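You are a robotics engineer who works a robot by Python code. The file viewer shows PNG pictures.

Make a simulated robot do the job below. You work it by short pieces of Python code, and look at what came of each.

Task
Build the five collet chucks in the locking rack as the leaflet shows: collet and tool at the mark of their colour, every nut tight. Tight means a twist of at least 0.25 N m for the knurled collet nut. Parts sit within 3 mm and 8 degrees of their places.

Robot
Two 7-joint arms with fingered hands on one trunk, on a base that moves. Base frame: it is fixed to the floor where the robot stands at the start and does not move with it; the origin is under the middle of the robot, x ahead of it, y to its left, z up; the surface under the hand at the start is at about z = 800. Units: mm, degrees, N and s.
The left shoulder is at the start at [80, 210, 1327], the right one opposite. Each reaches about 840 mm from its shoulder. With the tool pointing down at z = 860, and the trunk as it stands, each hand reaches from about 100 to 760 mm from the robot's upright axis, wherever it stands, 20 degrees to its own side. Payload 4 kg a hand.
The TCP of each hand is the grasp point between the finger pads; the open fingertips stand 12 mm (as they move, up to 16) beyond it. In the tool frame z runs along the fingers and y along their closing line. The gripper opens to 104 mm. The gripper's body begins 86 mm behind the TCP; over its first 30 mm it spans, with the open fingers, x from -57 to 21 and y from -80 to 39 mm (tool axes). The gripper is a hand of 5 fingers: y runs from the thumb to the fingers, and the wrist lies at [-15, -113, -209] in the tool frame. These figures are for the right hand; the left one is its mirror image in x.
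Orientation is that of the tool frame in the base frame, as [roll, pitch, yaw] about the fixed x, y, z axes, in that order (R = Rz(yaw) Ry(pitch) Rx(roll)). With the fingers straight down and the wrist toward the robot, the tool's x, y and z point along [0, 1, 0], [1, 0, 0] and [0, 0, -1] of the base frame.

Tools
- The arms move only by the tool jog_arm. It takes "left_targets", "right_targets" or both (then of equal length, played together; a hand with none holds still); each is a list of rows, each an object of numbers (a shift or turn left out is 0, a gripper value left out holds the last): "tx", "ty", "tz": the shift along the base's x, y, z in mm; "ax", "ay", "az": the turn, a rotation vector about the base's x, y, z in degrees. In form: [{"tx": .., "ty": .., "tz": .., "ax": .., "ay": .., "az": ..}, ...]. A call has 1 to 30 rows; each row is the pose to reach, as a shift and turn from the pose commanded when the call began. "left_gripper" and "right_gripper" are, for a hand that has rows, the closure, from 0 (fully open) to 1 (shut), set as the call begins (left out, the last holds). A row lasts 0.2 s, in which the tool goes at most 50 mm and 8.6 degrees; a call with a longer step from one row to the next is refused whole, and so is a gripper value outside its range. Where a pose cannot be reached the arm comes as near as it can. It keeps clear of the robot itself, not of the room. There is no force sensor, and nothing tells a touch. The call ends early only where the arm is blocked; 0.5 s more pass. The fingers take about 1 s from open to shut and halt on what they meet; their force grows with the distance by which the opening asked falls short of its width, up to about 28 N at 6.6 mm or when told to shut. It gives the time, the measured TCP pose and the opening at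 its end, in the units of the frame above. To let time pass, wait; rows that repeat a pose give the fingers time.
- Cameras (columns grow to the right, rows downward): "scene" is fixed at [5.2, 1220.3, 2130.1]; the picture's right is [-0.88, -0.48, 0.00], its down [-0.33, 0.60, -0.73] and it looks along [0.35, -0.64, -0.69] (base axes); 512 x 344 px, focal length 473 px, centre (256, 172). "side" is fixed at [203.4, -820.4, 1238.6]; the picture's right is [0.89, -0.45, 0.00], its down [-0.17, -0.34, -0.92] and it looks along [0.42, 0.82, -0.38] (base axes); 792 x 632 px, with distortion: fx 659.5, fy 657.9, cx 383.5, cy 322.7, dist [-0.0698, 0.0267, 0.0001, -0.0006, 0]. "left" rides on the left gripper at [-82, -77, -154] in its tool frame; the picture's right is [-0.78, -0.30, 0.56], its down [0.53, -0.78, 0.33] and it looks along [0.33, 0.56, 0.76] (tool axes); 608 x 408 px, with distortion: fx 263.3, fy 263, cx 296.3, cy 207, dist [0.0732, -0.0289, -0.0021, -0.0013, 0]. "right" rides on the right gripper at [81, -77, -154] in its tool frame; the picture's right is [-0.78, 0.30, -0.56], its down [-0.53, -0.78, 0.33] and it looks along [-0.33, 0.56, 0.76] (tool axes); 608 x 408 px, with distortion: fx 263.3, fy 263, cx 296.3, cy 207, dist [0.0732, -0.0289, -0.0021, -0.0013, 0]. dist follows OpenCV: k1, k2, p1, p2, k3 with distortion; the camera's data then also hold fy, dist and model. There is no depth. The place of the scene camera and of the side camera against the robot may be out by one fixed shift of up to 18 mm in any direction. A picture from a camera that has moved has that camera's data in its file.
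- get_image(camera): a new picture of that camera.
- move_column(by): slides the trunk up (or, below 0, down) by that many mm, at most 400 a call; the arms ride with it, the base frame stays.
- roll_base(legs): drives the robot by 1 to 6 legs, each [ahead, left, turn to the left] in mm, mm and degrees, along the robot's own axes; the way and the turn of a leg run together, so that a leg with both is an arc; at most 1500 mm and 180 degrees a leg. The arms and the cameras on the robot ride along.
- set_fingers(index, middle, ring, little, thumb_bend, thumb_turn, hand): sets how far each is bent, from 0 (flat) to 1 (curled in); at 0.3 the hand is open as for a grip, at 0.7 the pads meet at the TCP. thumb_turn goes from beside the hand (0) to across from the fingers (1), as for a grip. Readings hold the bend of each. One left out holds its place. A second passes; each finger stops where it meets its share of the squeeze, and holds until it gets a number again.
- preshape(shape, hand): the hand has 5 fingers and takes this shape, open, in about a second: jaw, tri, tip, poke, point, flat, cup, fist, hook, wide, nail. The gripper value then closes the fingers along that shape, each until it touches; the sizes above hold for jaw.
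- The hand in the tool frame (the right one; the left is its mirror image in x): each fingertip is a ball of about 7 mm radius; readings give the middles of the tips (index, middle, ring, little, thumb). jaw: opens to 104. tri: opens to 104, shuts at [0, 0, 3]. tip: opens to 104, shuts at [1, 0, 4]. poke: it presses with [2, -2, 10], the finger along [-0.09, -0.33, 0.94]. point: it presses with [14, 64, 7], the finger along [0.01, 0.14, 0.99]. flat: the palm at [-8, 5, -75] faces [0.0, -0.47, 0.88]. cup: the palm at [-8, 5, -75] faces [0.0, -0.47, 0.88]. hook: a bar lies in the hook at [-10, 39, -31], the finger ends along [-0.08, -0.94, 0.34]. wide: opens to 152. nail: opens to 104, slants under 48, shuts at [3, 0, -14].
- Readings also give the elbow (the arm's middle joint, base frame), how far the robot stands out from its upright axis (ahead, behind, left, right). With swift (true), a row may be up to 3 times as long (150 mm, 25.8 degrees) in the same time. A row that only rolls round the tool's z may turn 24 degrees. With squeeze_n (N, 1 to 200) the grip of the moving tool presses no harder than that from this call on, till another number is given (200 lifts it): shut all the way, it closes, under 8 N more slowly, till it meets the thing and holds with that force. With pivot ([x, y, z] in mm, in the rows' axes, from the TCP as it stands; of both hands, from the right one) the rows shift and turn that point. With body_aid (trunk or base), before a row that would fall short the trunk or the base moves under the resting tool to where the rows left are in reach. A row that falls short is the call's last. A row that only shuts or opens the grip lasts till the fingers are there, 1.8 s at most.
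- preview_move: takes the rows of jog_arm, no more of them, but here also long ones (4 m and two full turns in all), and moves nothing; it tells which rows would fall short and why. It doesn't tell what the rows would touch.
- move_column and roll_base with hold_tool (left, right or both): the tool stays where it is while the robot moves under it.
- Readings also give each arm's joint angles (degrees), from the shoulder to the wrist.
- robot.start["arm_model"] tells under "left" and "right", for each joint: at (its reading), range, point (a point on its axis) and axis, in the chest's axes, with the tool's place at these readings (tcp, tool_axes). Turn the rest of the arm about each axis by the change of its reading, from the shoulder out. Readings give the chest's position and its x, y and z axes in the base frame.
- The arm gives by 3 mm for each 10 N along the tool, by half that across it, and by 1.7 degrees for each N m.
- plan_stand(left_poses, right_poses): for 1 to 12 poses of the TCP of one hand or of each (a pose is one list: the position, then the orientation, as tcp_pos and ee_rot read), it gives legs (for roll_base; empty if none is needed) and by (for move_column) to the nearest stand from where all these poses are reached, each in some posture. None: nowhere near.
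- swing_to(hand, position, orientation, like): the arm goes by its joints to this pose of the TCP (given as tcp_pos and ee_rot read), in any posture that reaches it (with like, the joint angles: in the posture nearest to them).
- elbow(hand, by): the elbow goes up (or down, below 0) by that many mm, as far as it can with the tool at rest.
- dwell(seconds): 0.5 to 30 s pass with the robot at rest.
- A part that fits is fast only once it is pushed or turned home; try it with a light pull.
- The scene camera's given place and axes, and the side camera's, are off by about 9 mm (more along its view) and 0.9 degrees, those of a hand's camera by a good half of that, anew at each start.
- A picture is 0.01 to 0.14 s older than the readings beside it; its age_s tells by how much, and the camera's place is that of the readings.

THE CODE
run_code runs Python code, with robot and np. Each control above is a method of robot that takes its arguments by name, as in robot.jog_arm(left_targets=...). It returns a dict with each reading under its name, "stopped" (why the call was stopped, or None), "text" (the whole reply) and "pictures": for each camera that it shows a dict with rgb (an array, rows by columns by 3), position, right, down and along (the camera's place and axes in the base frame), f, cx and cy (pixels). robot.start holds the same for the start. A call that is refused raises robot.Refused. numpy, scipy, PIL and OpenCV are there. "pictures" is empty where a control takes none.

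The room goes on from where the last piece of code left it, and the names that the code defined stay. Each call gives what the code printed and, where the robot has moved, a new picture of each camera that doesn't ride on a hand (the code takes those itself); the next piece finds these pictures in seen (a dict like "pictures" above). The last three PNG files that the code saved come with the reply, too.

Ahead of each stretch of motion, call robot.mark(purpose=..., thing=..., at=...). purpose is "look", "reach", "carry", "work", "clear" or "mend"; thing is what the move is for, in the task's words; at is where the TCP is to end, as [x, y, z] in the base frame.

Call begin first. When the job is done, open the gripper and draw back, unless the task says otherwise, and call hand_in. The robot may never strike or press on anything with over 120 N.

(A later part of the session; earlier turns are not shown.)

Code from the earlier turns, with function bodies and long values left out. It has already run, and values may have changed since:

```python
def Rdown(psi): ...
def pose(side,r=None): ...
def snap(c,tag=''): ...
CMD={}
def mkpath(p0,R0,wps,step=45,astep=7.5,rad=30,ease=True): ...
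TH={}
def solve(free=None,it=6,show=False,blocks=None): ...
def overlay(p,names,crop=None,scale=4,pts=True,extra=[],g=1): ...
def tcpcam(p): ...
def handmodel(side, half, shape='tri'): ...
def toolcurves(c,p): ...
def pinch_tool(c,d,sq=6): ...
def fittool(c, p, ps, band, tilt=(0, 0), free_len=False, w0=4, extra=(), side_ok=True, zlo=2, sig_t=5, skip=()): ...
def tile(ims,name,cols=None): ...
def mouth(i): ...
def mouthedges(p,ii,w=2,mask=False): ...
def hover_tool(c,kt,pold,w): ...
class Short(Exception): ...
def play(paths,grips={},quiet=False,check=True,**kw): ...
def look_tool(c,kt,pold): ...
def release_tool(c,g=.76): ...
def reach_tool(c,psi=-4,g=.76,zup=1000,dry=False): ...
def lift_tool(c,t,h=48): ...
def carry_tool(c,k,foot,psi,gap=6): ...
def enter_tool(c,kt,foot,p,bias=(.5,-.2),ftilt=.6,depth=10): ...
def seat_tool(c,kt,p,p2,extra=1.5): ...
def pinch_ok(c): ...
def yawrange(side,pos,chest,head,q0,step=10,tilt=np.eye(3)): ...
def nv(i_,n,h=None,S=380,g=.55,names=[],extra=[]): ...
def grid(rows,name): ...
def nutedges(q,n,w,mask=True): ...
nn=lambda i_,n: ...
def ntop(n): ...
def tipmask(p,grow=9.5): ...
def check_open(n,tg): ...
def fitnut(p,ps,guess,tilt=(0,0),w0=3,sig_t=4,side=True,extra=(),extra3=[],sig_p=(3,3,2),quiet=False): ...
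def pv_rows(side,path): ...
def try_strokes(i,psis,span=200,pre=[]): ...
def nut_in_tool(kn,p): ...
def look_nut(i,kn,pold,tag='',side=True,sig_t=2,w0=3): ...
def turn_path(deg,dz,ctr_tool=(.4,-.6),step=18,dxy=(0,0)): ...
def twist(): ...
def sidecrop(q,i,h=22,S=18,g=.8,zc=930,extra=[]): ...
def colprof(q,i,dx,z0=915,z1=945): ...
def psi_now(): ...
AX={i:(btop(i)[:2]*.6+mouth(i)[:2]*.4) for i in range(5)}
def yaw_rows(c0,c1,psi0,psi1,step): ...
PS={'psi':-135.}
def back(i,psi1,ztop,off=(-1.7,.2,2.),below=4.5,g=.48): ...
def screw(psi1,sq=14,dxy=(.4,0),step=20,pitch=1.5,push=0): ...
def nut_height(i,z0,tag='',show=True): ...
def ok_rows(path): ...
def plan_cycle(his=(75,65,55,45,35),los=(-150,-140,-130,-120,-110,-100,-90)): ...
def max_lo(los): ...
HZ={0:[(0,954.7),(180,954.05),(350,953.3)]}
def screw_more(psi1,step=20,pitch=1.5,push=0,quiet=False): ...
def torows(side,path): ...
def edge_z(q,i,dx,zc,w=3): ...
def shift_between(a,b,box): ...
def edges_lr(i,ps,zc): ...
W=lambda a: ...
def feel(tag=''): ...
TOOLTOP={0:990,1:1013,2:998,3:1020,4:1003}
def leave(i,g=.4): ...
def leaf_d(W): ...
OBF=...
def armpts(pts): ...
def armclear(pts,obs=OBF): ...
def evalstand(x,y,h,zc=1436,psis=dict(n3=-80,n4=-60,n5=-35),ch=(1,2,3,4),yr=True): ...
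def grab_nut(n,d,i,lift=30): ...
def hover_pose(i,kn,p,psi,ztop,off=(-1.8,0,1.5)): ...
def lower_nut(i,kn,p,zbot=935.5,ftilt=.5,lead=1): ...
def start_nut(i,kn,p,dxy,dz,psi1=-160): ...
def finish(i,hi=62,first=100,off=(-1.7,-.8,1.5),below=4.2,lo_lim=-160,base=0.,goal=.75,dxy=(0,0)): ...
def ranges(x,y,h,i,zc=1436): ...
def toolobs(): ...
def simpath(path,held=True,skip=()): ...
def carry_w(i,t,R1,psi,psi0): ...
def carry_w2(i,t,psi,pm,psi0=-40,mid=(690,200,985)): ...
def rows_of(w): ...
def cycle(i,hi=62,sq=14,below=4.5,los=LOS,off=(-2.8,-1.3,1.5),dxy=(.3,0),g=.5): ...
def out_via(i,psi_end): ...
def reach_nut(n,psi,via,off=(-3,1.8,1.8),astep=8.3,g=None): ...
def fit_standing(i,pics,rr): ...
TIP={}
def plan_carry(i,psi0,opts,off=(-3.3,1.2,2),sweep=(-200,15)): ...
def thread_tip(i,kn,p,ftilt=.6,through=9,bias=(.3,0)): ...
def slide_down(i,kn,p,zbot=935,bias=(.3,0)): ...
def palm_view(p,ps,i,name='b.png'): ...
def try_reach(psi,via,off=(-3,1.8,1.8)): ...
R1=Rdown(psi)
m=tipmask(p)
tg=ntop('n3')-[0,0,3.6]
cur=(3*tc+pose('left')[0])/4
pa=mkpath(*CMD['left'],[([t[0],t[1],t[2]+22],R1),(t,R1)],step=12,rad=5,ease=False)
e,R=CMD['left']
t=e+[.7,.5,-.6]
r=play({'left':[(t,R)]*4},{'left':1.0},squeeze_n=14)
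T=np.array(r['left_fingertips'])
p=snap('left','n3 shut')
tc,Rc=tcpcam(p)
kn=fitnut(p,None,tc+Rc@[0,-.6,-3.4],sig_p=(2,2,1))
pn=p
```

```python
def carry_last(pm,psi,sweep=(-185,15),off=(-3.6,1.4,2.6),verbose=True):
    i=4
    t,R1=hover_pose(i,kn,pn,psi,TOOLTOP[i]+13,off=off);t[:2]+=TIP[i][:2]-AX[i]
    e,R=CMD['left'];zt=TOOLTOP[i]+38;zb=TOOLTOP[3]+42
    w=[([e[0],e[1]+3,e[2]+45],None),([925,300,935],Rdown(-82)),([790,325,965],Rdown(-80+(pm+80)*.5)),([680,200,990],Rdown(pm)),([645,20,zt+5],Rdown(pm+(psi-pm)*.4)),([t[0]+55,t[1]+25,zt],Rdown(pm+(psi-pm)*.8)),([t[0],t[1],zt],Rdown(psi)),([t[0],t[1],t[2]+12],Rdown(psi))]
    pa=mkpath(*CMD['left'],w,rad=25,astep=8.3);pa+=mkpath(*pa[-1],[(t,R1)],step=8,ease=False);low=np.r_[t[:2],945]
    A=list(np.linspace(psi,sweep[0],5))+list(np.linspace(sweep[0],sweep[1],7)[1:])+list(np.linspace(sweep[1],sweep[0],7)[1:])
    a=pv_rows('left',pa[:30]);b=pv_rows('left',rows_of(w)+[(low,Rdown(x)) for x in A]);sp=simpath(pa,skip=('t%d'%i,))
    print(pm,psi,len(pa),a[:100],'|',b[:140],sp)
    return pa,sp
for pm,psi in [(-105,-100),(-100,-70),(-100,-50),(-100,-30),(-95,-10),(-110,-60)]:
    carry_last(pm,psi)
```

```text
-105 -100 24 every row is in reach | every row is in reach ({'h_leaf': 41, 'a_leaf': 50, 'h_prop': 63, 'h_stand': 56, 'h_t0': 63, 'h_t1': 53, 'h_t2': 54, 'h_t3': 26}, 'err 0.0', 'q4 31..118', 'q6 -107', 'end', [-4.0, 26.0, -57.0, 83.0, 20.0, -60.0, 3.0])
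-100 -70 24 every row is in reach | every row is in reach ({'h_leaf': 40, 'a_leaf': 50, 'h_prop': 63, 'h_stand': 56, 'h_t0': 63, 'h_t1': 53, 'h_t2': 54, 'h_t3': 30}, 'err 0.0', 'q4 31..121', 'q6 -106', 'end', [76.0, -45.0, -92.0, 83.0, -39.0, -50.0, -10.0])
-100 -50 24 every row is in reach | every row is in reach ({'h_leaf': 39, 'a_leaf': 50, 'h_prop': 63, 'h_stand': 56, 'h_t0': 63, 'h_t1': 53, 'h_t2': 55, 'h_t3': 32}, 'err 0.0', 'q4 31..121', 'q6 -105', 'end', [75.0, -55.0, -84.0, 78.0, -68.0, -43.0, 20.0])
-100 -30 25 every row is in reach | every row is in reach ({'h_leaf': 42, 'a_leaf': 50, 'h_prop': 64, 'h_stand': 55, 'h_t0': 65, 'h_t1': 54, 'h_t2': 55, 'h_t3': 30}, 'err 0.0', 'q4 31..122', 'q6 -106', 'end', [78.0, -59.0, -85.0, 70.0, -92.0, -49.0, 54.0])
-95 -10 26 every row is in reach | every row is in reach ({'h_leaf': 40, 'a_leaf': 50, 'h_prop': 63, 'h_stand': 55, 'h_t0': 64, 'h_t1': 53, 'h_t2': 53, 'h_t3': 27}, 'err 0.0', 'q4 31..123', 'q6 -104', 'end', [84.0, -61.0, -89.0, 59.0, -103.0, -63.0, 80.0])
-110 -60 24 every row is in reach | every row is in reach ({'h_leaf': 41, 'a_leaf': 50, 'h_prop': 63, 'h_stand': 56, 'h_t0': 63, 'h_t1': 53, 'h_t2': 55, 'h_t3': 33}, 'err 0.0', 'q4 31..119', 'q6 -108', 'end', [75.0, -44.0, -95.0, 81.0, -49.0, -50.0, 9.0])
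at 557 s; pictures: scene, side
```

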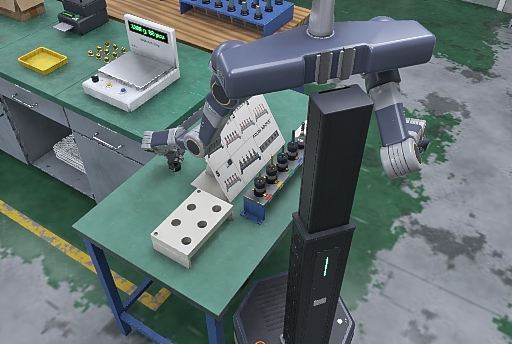

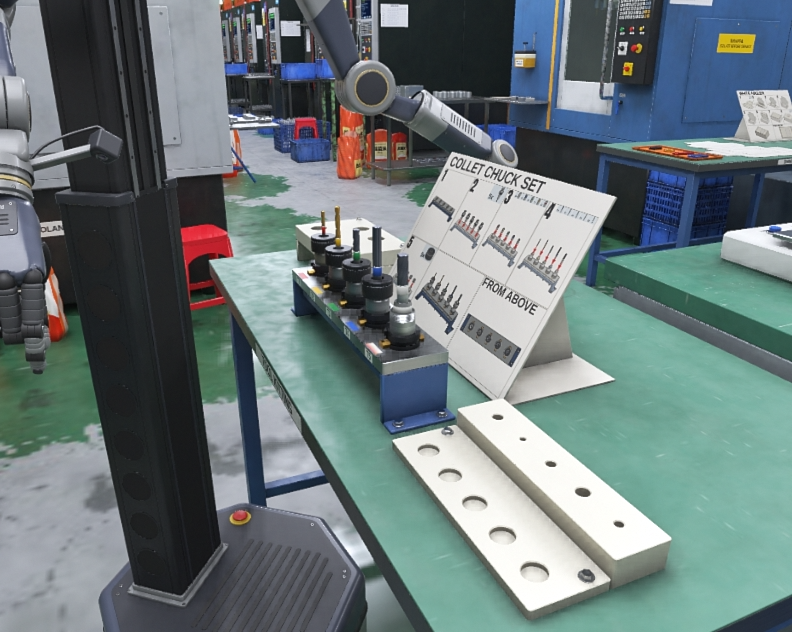

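```python
for i in (2,3,4):
    c=np.r_[AX[i],945]
    obs={**OBF,**{a:b for a,b in toolobs().items() if a!='t%d'%i}}
    res={}
    for ps_ in range(25,-216,-10):
        R_=Rdown(ps_);H=handmodel('left',36);W=np.c_[H[:,:3]@R_.T+c,H[:,3]]
        for n,f in obs.items():
            v=round(float((f(W[:,:3])-W[:,3]).min()))
            if v<res.get(n,(999,0))[0]: res[n]=(v,ps_)
    print(i,{a:b for a,b in res.items() if b[0]<80})
pa,sp=carry_last(-100,-30)
robot.mark(purpose='carry',thing='collet nut',at=[float(AX[4][0]),float(AX[4][1]),951.])
r=play({'left':pa});PS['psi']=-30.;print(r['left_fingertips'])
kn,p,ps=look_nut(4,kn,pn,'hover');print('hole - tip',TH[kn][:3]-TIP[4])
```

```text
2 {'t1': (9, 25), 't3': (7, -155)}
3 {'t1': (69, -75), 't2': (9, -95), 't4': (13, -75)}
4 {'t3': (8, 25)}
-100 -30 25 every row is in reach | every row is in reach ({'h_leaf': 42, 'a_leaf': 50, 'h_prop': 64, 'h_stand': 55, 'h_t0': 65, 'h_t1': 54, 'h_t2': 55, 'h_t3': 30}, 'err 0.0', 'q4 31..122', 'q6 -106', 'end', [78.0, -59.0, -85.0, 70.0, -92.0, -49.0, 54.0])
left t 563.6 pos [ 559.8 -144.8 1013. ] rot [-179.9, -0.2, 59.9] err [-3.9 -0.6  3.6] [ 0.2 -0.  -0.1] open 33.5 elbow [634.7, 173.8, 1185.9] q [-31.5, 34.8, -51.7, 71.2, -10.3, -94.5, 89.1]
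[[-8.5, 22.6, 4.2], [9.2, 24.3, 4.4], [25.6, -6.2, -65.6], [36.8, -5.3, -71.2], [-1.3, -25.1, 3.5]]
reg 297 [0, 0, 0, 13, 15, 0, 10] [-0.97, 0.06, -0.45, -0.0, 0.03, -0.0] [0.31, 0.32, 0.48, 0.06, 0.06, 0.05]
nut top [ 560.2 -142.1 1015.6   -0.2    0.1] sd [0.2 0.2 0.3 0.8 0.6] | in tool [ 1.3 -0.7 -2.5] axis [ 0.4 -0.1] tcp [ 560.1 -143.6 1013.1] offs [-3.7  0.1  3.6]
bottom [ 560.2 -142.2  992.6] - nose top [ 0.2 -0.3 61. ]
hole - tip [ 0.7 -0.3 12.6]
at 564 s; pictures: scene, side, a.png
```

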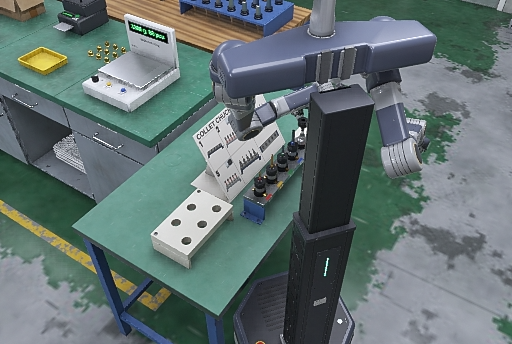

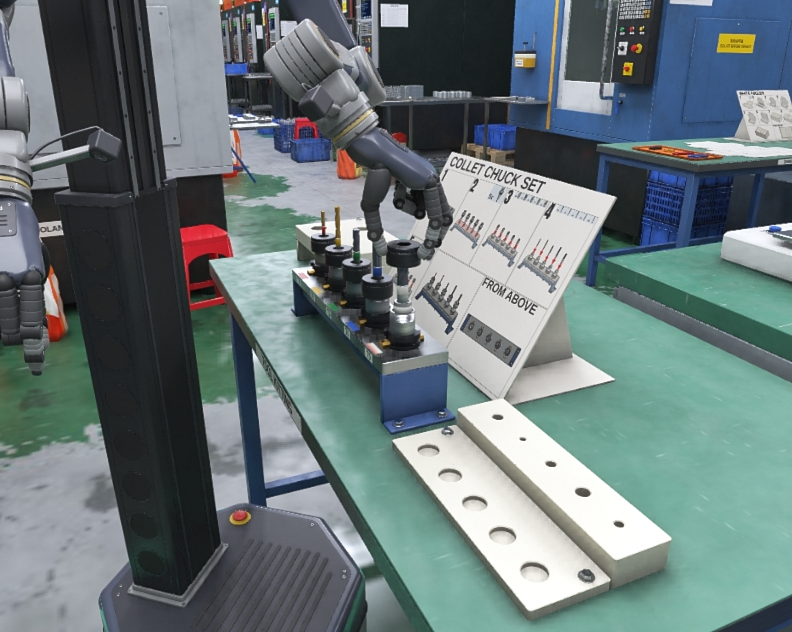

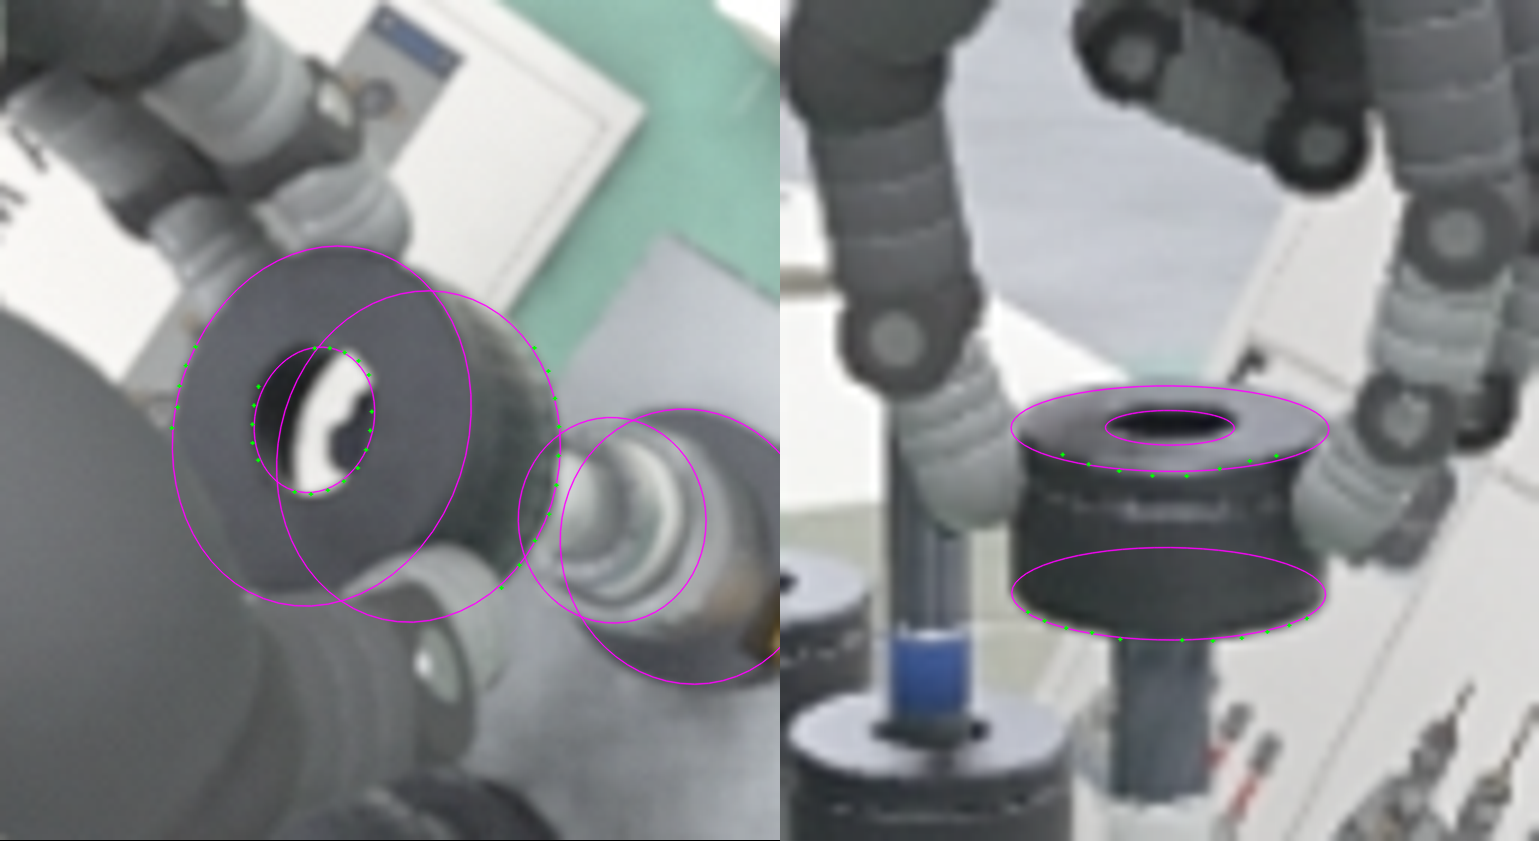

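```python
kn,p,ps=thread_tip(4,kn,p,bias=(-.1,0))
```

```text
left t 565.2 pos [ 561.4 -143.8  991.2] rot [-179.9, -0.2, 59.9] err [-1.5 -0.   3.4] [ 0.1  0.  -0.1] open 33.5 elbow [630.6, 178.2, 1181.5] q [-31.9, 33.6, -51.9, 68.2, -11.1, -91.2, 90.6]
[[-8.5, 22.6, 4.2], [9.2, 24.3, 4.4], [25.6, -6.2, -65.6], [36.8, -5.3, -71.2], [-1.3, -25.1, 3.5]]
reg 299 [0, 0, 0, 7, 13, 0, 10] [0.26, -0.66, -0.41, -0.02, -0.0, -0.02] [0.3, 0.31, 0.5, 0.06, 0.06, 0.05]
nut top [ 560.7 -141.3  993.5    0.2    0.6] sd [0.2 0.2 0.3 0.8 0.7] | in tool [ 1.6 -0.5 -2.1] axis [0.3 0.5] tcp [ 560.3 -143.   991.3] offs [-2.2  0.5  3.5]
bottom [ 560.4 -141.2  970.5] - nose top [ 0.4  0.7 38.9]
hole - tip [ 1.1  0.4 -9.5]
at 565 s; pictures: scene, side, a.png
```

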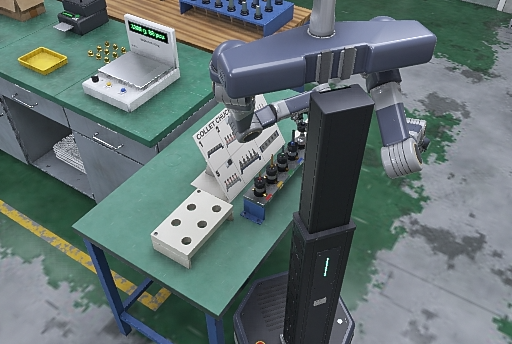

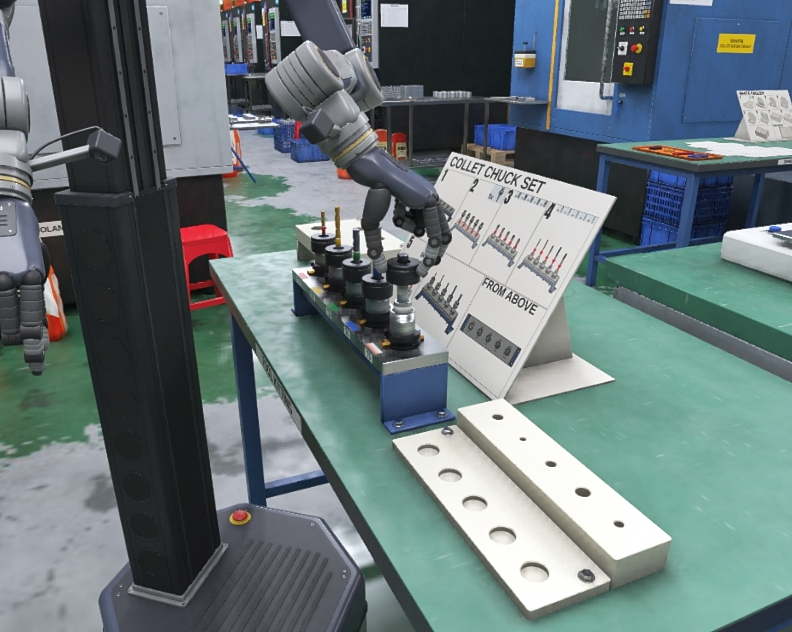

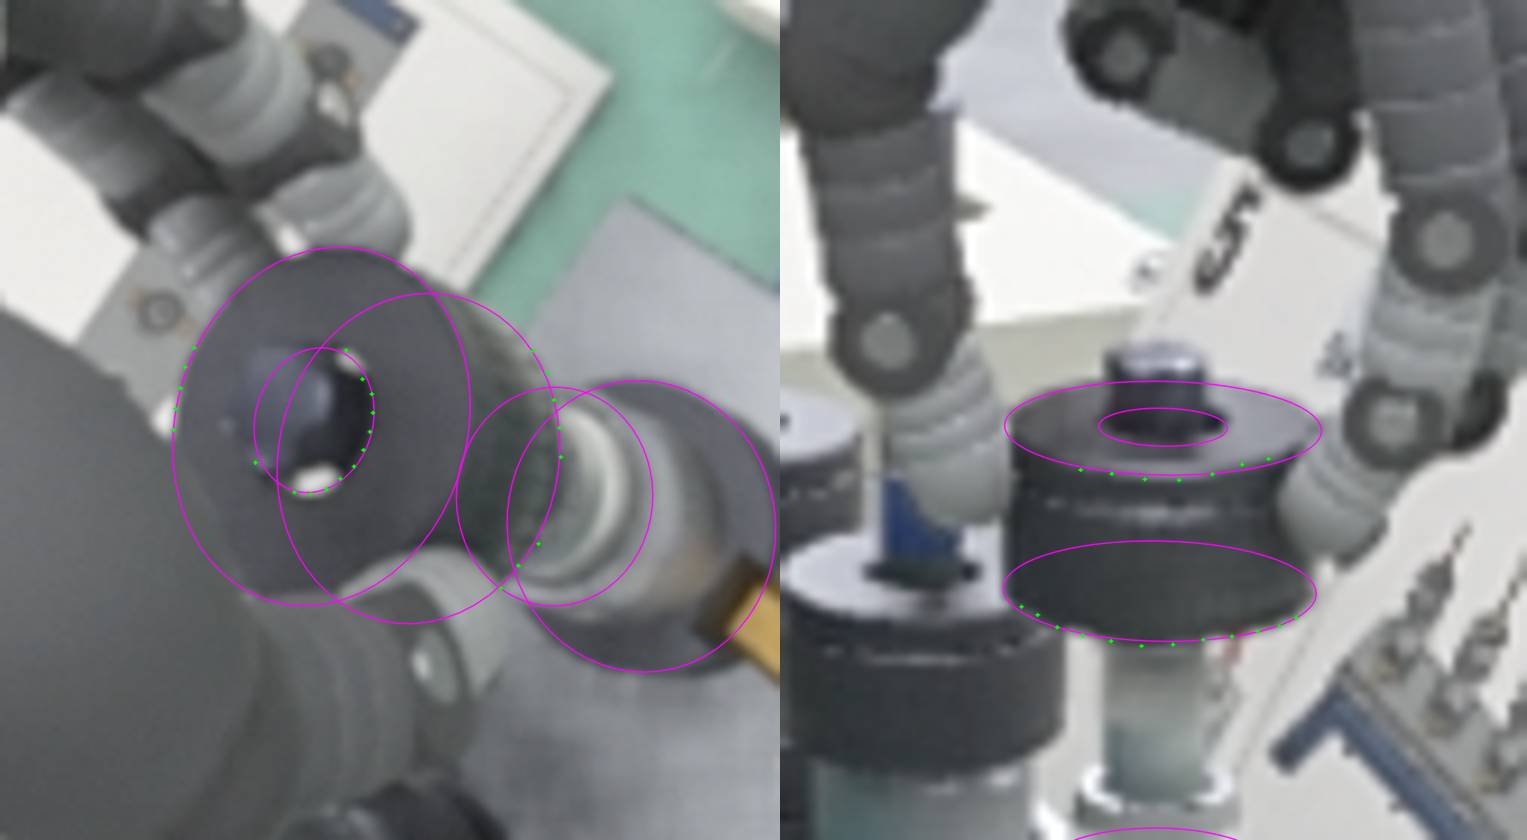

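```python
kn,p,ps=slide_down(4,kn,p,bias=(-.1,0))
```

```text
left t 566.2 pos [ 557.8 -142.7  955.4] rot [-179.9, -0.3, 59.9] err [-4.3  1.8  3. ] [ 0.2 -0.  -0.1] open 33.5 elbow [626.5, 181.4, 1177.2] q [-33.6, 32.5, -51.9, 62.0, -11.9, -85.6, 93.7]
[[-8.5, 22.6, 4.2], [9.2, 24.3, 4.4], [25.6, -6.2, -65.6], [36.8, -5.3, -71.2], [-1.3, -25.1, 3.5]]
reg 301 [0, 0, 0, 9, 10, 0, 10] [0.36, 0.06, 0.38, 0.01, -0.01, -0.03] [0.27, 0.28, 0.48, 0.06, 0.06, 0.05]
nut top [ 559.6 -140.7  956.9    0.2    2. ] sd [0.3 0.2 0.3 0.8 0.9] | in tool [ 2.  -0.3 -1.8] axis [1.1 1.8] tcp [ 558.8 -142.5  955.1] offs [-3.6  2.   2.8]
bottom [ 558.8 -140.6  933.9] - nose top [-1.2  1.4  2.3]
at 566 s; pictures: scene, side, a.png
```

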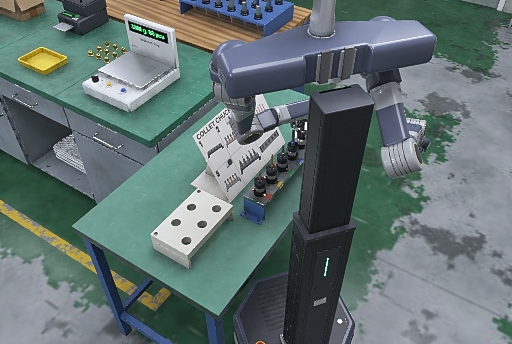

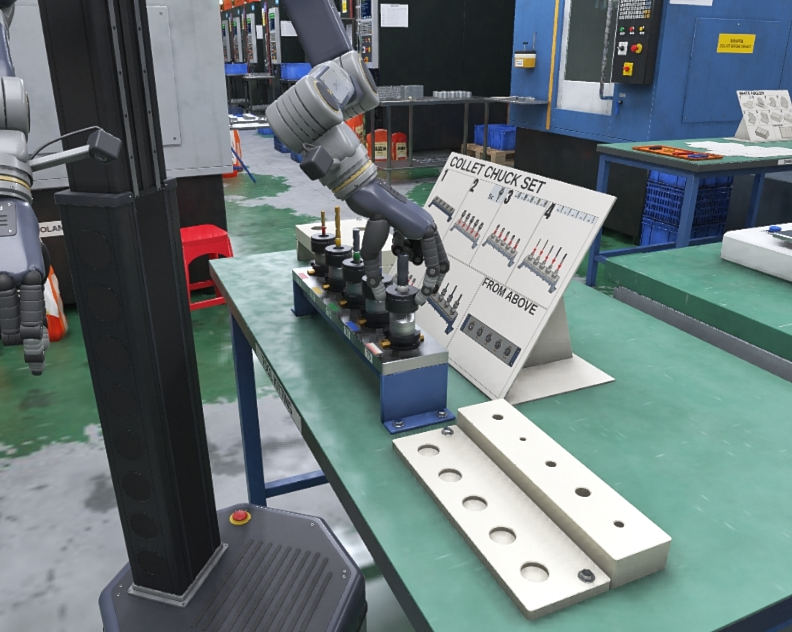

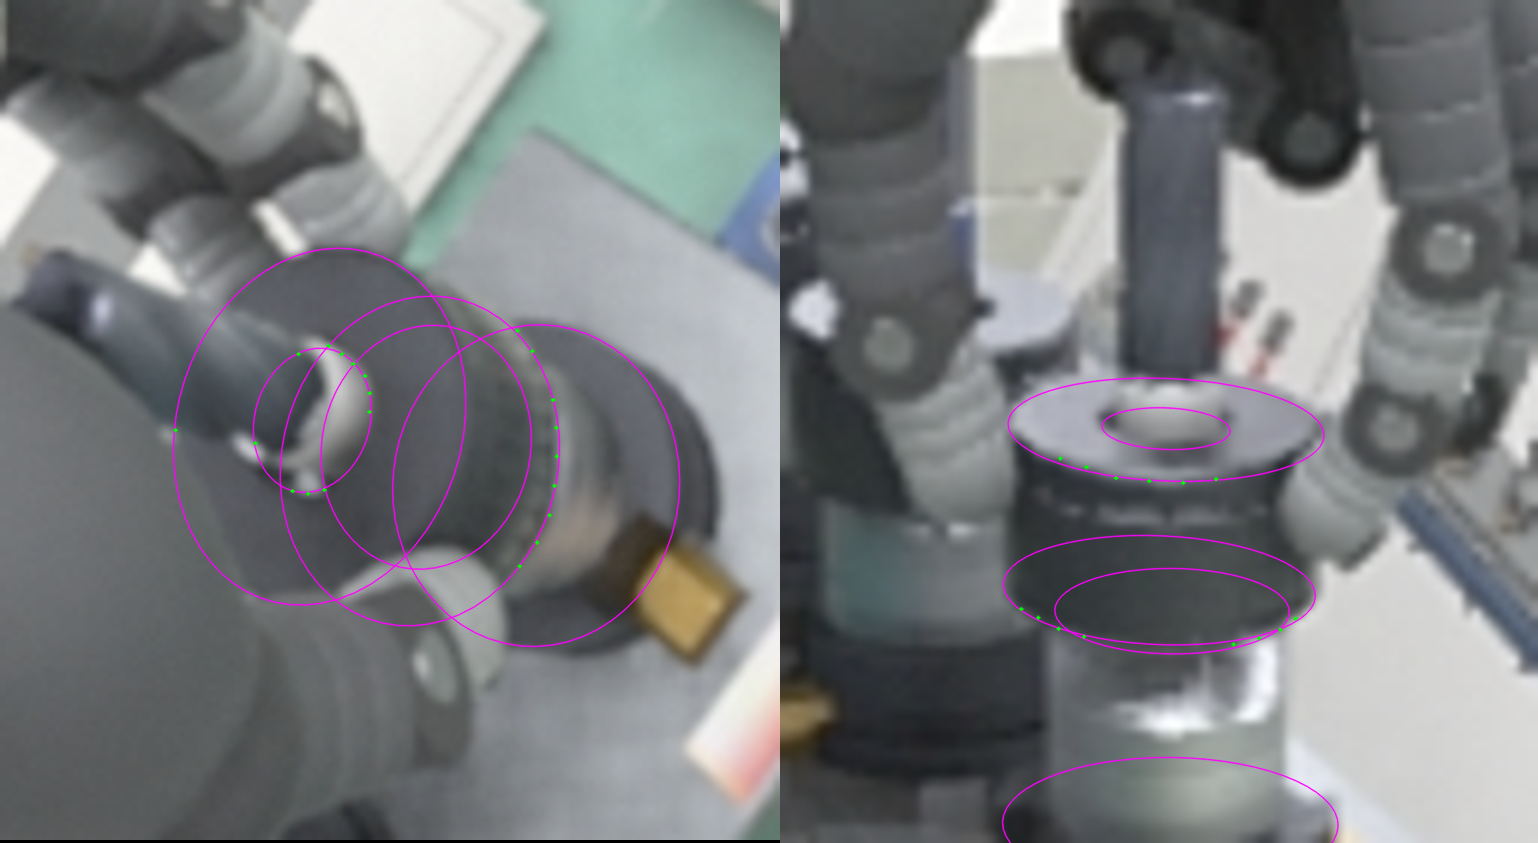

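```python
LOSD=(-215,-205,-195,-185,-175,-165,-150)
lo=max_lo(LOSD);print(lo)
lo=max(lo,-205)
kn,p,ps=start_nut(4,kn,p,(.8,-1.3),4.3,psi1=lo)
```

```text
-205
left t 569.7 pos [ 559.5 -140.6  951.6] rot [-180.0, 0.2, -115.1] err [-4.   3.3  4.3] [ 0.2 -0.1 -0.1] open 33.4 elbow [638.8, 70.2, 1289.4] q [-38.0, 62.3, -66.0, 1.7, 95.5, -85.9, -131.4]
  twist err -0.10 tips [[-8.5, 22.6, 4.2], [9.2, 24.3, 4.4], [-1.3, -25.1, 3.5]] shear 1.6 [0.0, -240.0]
nut top [ 560.2 -141.9  954.5    0.1   -0. ] sd [0.2 0.2 0.2 0.5 0.5] | in tool [ 0.6 -1.2 -3.6] axis [-0.  -0.1] tcp [ 559.4 -140.9  950.9] offs [-4.   3.1  3.8]
[(175.0, 954.53)]
at 570 s; pictures: scene, side, a.png
```

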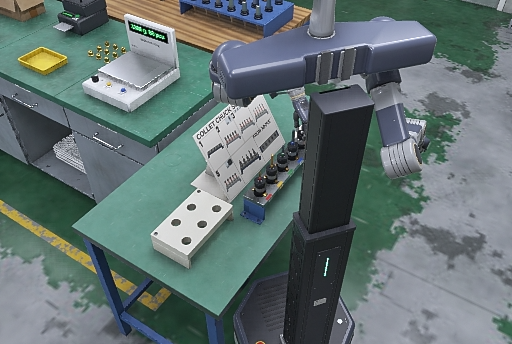

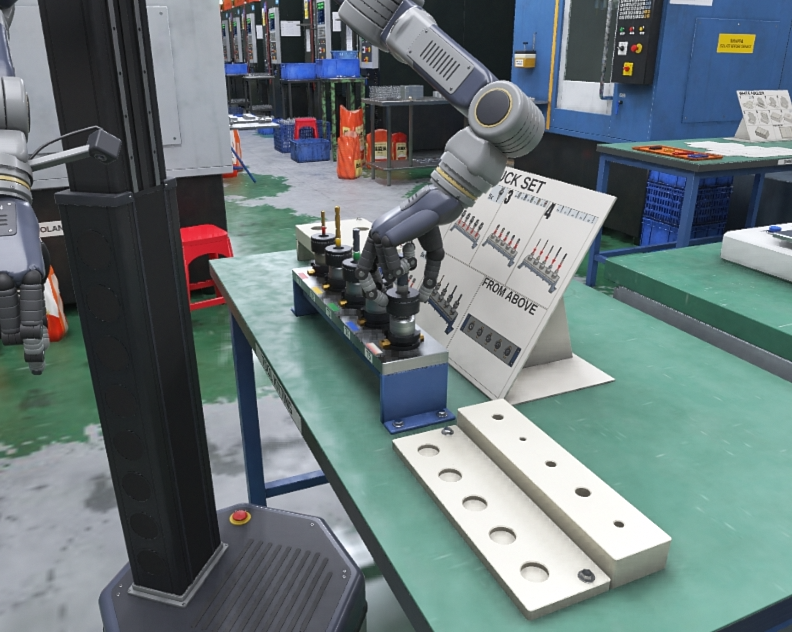

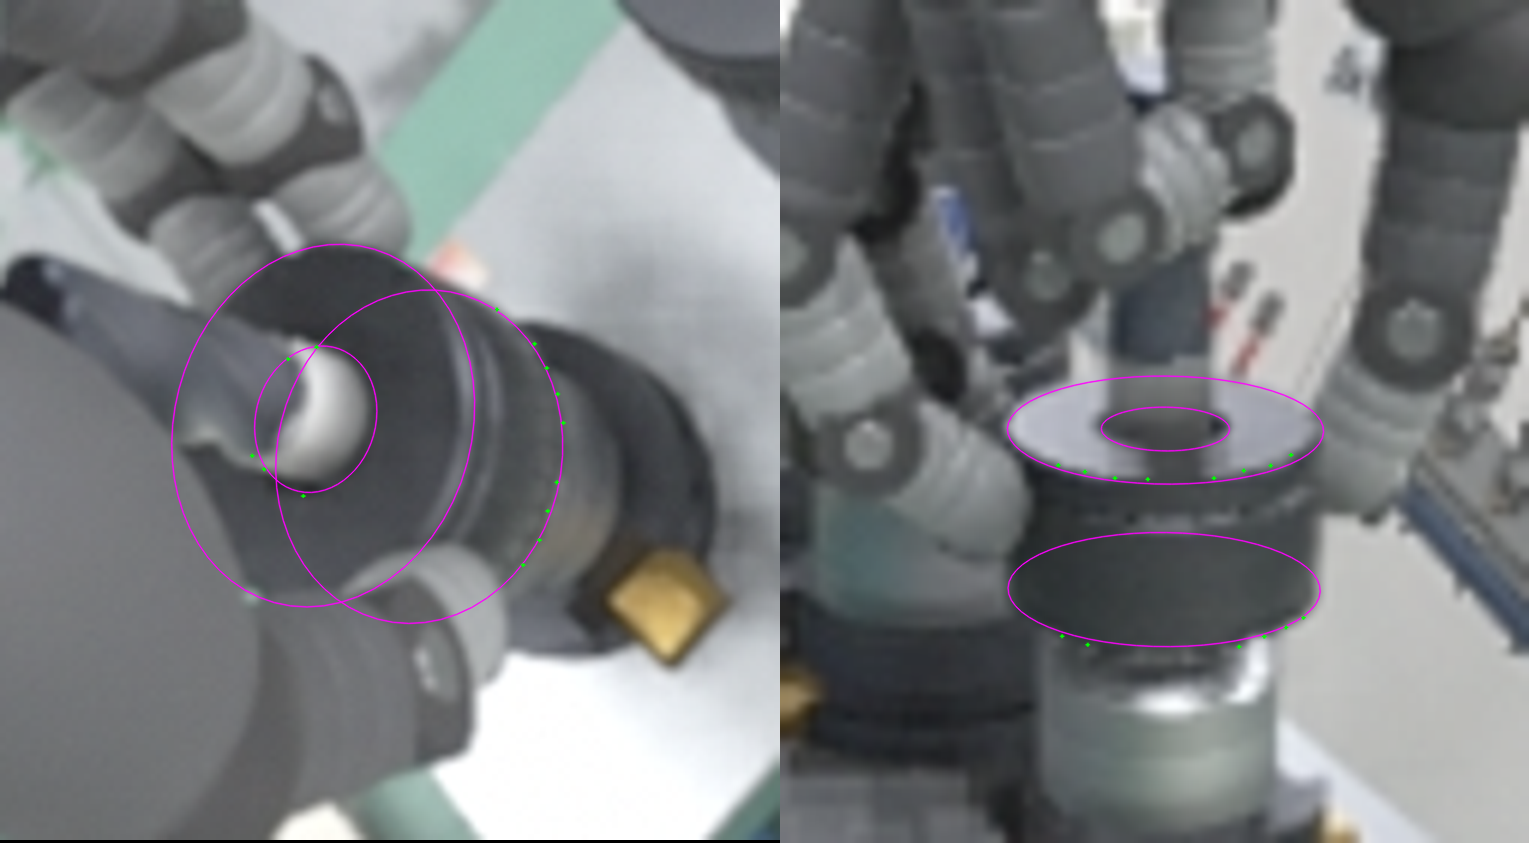

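```python
for i,nb in ((2,'t1'),(2,'t3'),(4,'t3')):
  for z in (945,950):
    c=np.r_[AX[i],z];f=toolobs()[nb];out=[]
    for ps_ in range(35,-216,-10):
        R_=Rdown(ps_);H=handmodel('left',36);W=np.c_[H[:,:3]@R_.T+c,H[:,3]]
        out.append((ps_,round(float((f(W[:,:3])-W[:,3]).min()))))
    print(i,nb,z,out)
print(plan_cycle(his=(35,25,15,5),los=(-195,-185,-175)))
```

```text
2 t1 945 [(35, 12), (25, 9), (15, 10), (5, 14), (-5, 19), (-15, 21), (-25, 22), (-35, 26), (-45, 31), (-55, 31), (-65, 23), (-75, 17), (-85, 12), (-95, 9), (-105, 10), (-115, 14), (-125, 20), (-135, 27), (-145, 35), (-155, 41), (-165, 48), (-175, 54), (-185, 52), (-195, 48), (-205, 43), (-215, 37)]
2 t1 950 [(35, 14), (25, 12), (15, 12), (5, 14), (-5, 19), (-15, 21), (-25, 22), (-35, 26), (-45, 31), (-55, 31), (-65, 23), (-75, 17), (-85, 12), (-95, 9), (-105, 10), (-115, 14), (-125, 20), (-135, 27), (-145, 35), (-155, 42), (-165, 48), (-175, 55), (-185, 53), (-195, 48), (-205, 43), (-215, 37)]
2 t3 945 [(35, 34), (25, 40), (15, 46), (5, 52), (-5, 51), (-15, 47), (-25, 43), (-35, 37), (-45, 30), (-55, 22), (-65, 16), (-75, 12), (-85, 12), (-95, 14), (-105, 12), (-115, 14), (-125, 20), (-135, 16), (-145, 10), (-155, 7), (-165, 8), (-175, 12), (-185, 18), (-195, 20), (-205, 22), (-215, 25)]
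2 t3 950 [(35, 34), (25, 40), (15, 47), (5, 53), (-5, 51), (-15, 47), (-25, 43), (-35, 37), (-45, 30), (-55, 22), (-65, 16), (-75, 12), (-85, 12), (-95, 14), (-105, 12), (-115, 14), (-125, 20), (-135, 17), (-145, 11), (-155, 8), (-165, 9), (-175, 13), (-185, 19), (-195, 20), (-205, 22), (-215, 25)]
4 t3 945 [(35, 10), (25, 8), (15, 9), (5, 14), (-5, 20), (-15, 21), (-25, 23), (-35, 27), (-45, 32), (-55, 29), (-65, 23), (-75, 17), (-85, 12), (-95, 10), (-105, 11), (-115, 15), (-125, 21), (-135, 29), (-145, 36), (-155, 42), (-165, 48), (-175, 54), (-185, 51), (-195, 47), (-205, 43), (-215, 38)]
4 t3 950 [(35, 12), (25, 9), (15, 11), (5, 15), (-5, 21), (-15, 21), (-25, 23), (-35, 27), (-45, 32), (-55, 31), (-65, 23), (-75, 17), (-85, 12), (-95, 10), (-105, 11), (-115, 15), (-125, 21), (-135, 29), (-145, 36), (-155, 42), (-165, 49), (-175, 55), (-185, 52), (-195, 48), (-205, 43), (-215, 38)]
(25, -195)
at 570 s; pictures: scene, side
```

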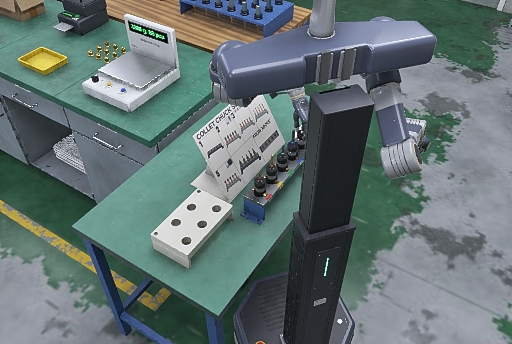

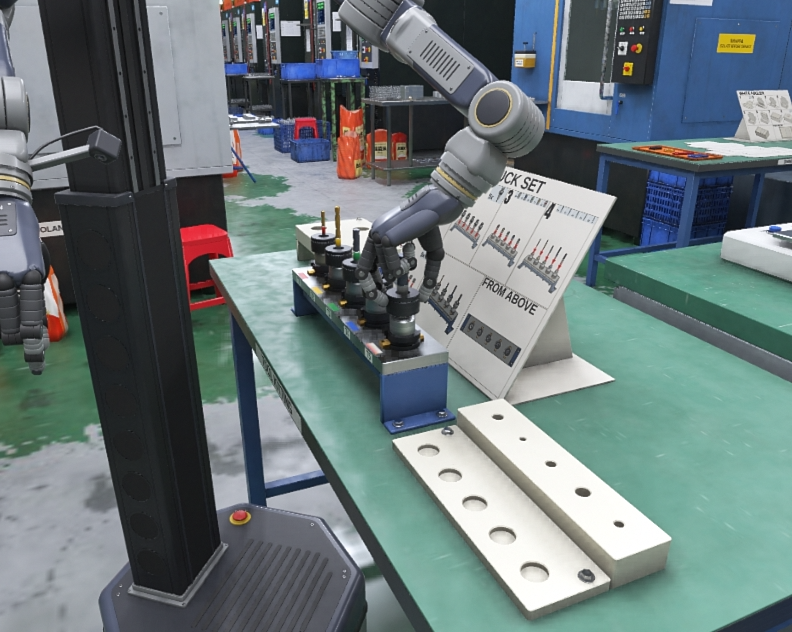

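```python
LOSD=(-190,-180,-170,-150)
k,p,ps=cycle(4,hi=15,los=LOSD,off=(-3.7,1.4,2.8),dxy=(.6,0),below=4)
```

```text
left t 573.6 pos [ 560.8 -141.1  950.4] rot [-179.8, 0.3, 105.3] err [-4.   1.7  2.9] [-0.3  0.1  0.3] open 52.1 elbow [571.0, 117.4, 1222.6] q [-52.0, 47.7, -35.8, 31.1, -1.9, -97.9, 130.1]
left t 577.6 pos [ 559.1 -140.9  949.6] rot [-179.8, -0.2, -99.9] err [-3.6  2.6  3.3] [-0.2 -0.2  0.1] open 34.1 elbow [691.1, 107.3, 1264.3] q [-23.8, 56.5, -70.1, 24.7, 95.6, -76.7, -110.4]
  twist err 0.10 tips [[-10.3, 22.7, 2.5], [7.7, 23.8, 3.9], [-1.7, -26.3, 3.3]] shear 0.4 [10.0, -220.0]
nut top [ 560.1 -140.9  953.2    0.6    0.1] sd [0.2 0.2 0.3 0.5 0.5] | in tool [-1.4 -1.9 -5.3] axis [ 0.9 -0.5] tcp [ 558.  -142.   947.8] offs [-4.4  1.8  2.1]
==> stroke 15 -190 height (380.0, 953.17) expected 953.12
at 578 s; pictures: scene, side, a.png
```

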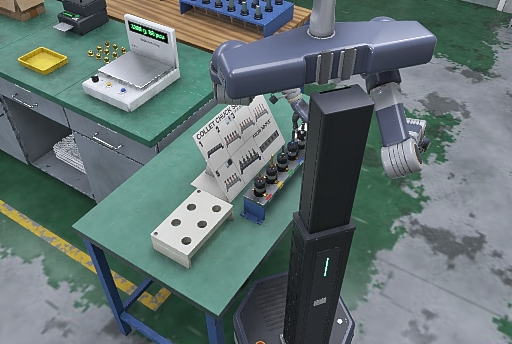

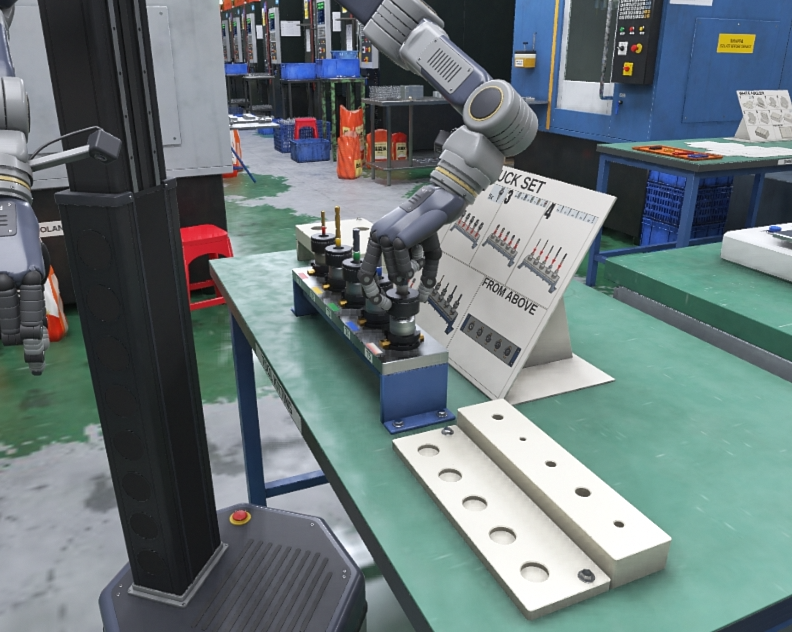

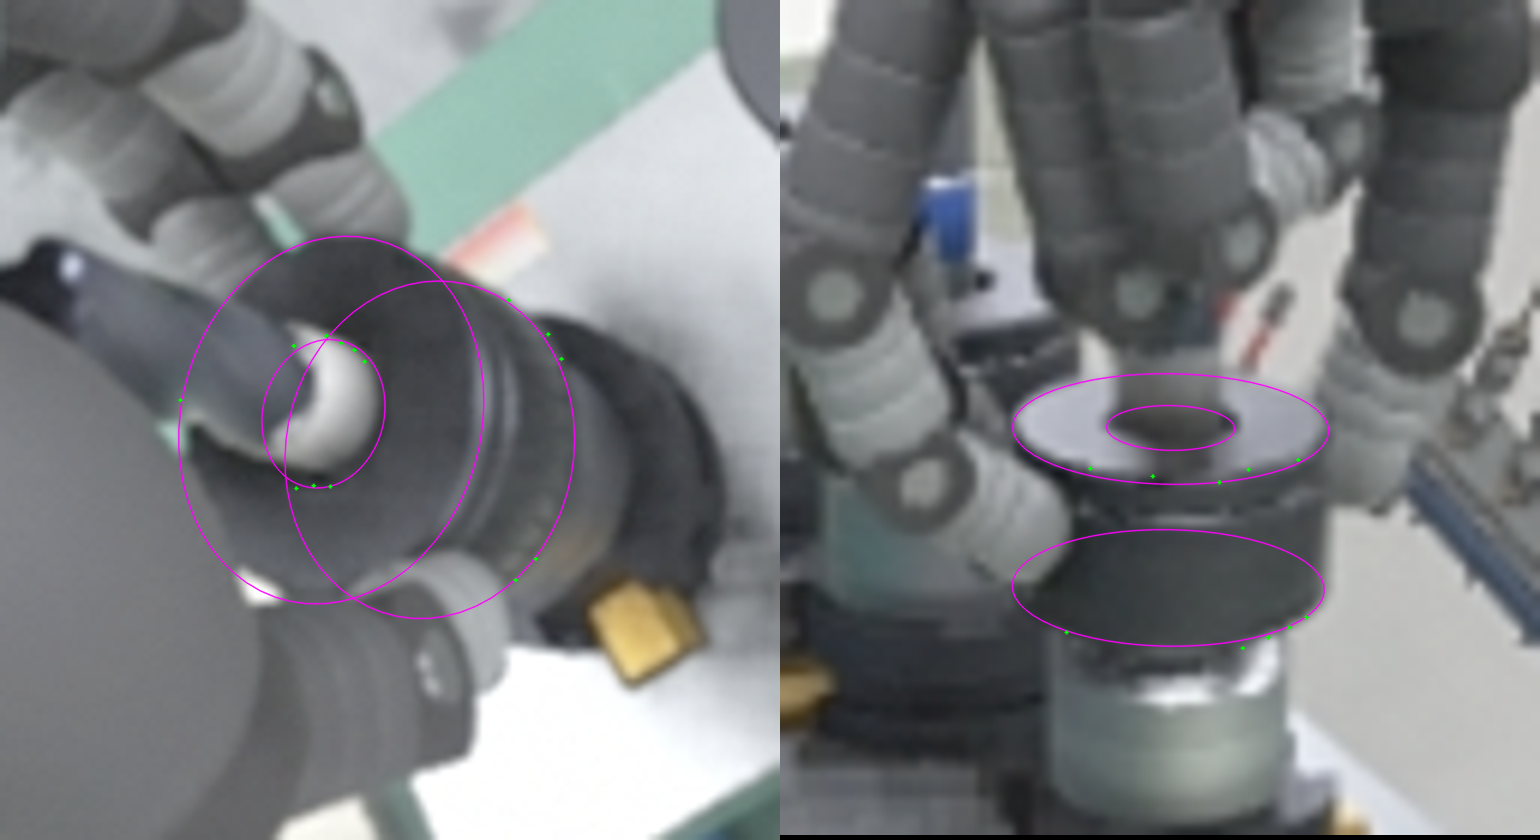

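```python
for _ in range(2):
    k,p,ps=cycle(4,hi=15,los=LOSD,off=(-3.9,1.5,2.7),dxy=(1.,0),below=3.8)
    if abs(HZ[4][-1][1]-(954.7-HZ[4][-1][0]/240))>.9: break
```

```text
left t 581.3 pos [ 561.2 -140.5  948.6] rot [-179.8, 0.0, 105.2] err [-3.8  2.4  2. ] [-0.1  0.2  0.2] open 52.1 elbow [571.0, 109.9, 1226.4] q [-51.5, 48.3, -38.5, 30.5, 0.7, -97.7, 130.6]
left t 585.0 pos [ 559.8 -139.6  948. ] rot [-179.8, -0.2, -100.0] err [-3.5  4.   2.5] [-0.2 -0.2  0. ] open 34.0 elbow [690.7, 103.2, 1264.8] q [-24.1, 56.7, -71.4, 23.9, 97.0, -76.5, -111.3]
  twist err 0.00 tips [[-7.9, 23.3, 4.6], [9.8, 22.8, 3.8], [-0.4, -26.5, 2.7]] shear 1.4 [10.0, -220.0]
nut top [ 558.8 -141.8  953.1   -0.2    0.3] sd [0.2 0.1 0.2 0.5 0.6] | in tool [ 0.8 -0.9 -6.2] axis [-0.  -0.5] tcp [ 558.1 -140.9  946.8] offs [-4.6  3.1  1.7]
==> stroke 15 -190 height (585.0, 953.05) expected 952.26
left t 588.6 pos [ 561.2 -142.3  949. ] rot [-179.8, 0.1, 105.3] err [-3.8  0.6  2.8] [-0.1  0.2  0.3] open 52.0 elbow [569.1, 112.4, 1225.6] q [-52.1, 47.9, -36.0, 30.6, -1.7, -97.7, 130.2]
left t 592.4 pos [ 559.5 -141.4  946.9] rot [-179.9, -0.2, -100.0] err [-3.8  2.2  1.9] [-0.2 -0.1  0. ] open 34.6 elbow [688.6, 108.7, 1266.1] q [-24.2, 56.4, -69.7, 23.8, 95.5, -76.9, -111.1]
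  twist err 0.00 tips [[-9.2, 22.6, 2.7], [9.0, 23.0, 4.5], [-1.4, -26.6, 2.6]] shear 1.3 [10.0, -220.0]
nut top [ 558.7 -141.8  952.3    0.     0.1] sd [0.3 0.2 0.2 0.6 0.6] | in tool [ 1.2 -1.  -6.3] axis [ 0.2 -0.3] tcp [ 558.  -140.5  946. ] offs [-4.8  2.8  1.3]
==> stroke 15 -190 height (790.0, 952.33) expected 951.41
at 592 s; pictures: scene, side, a.png
```

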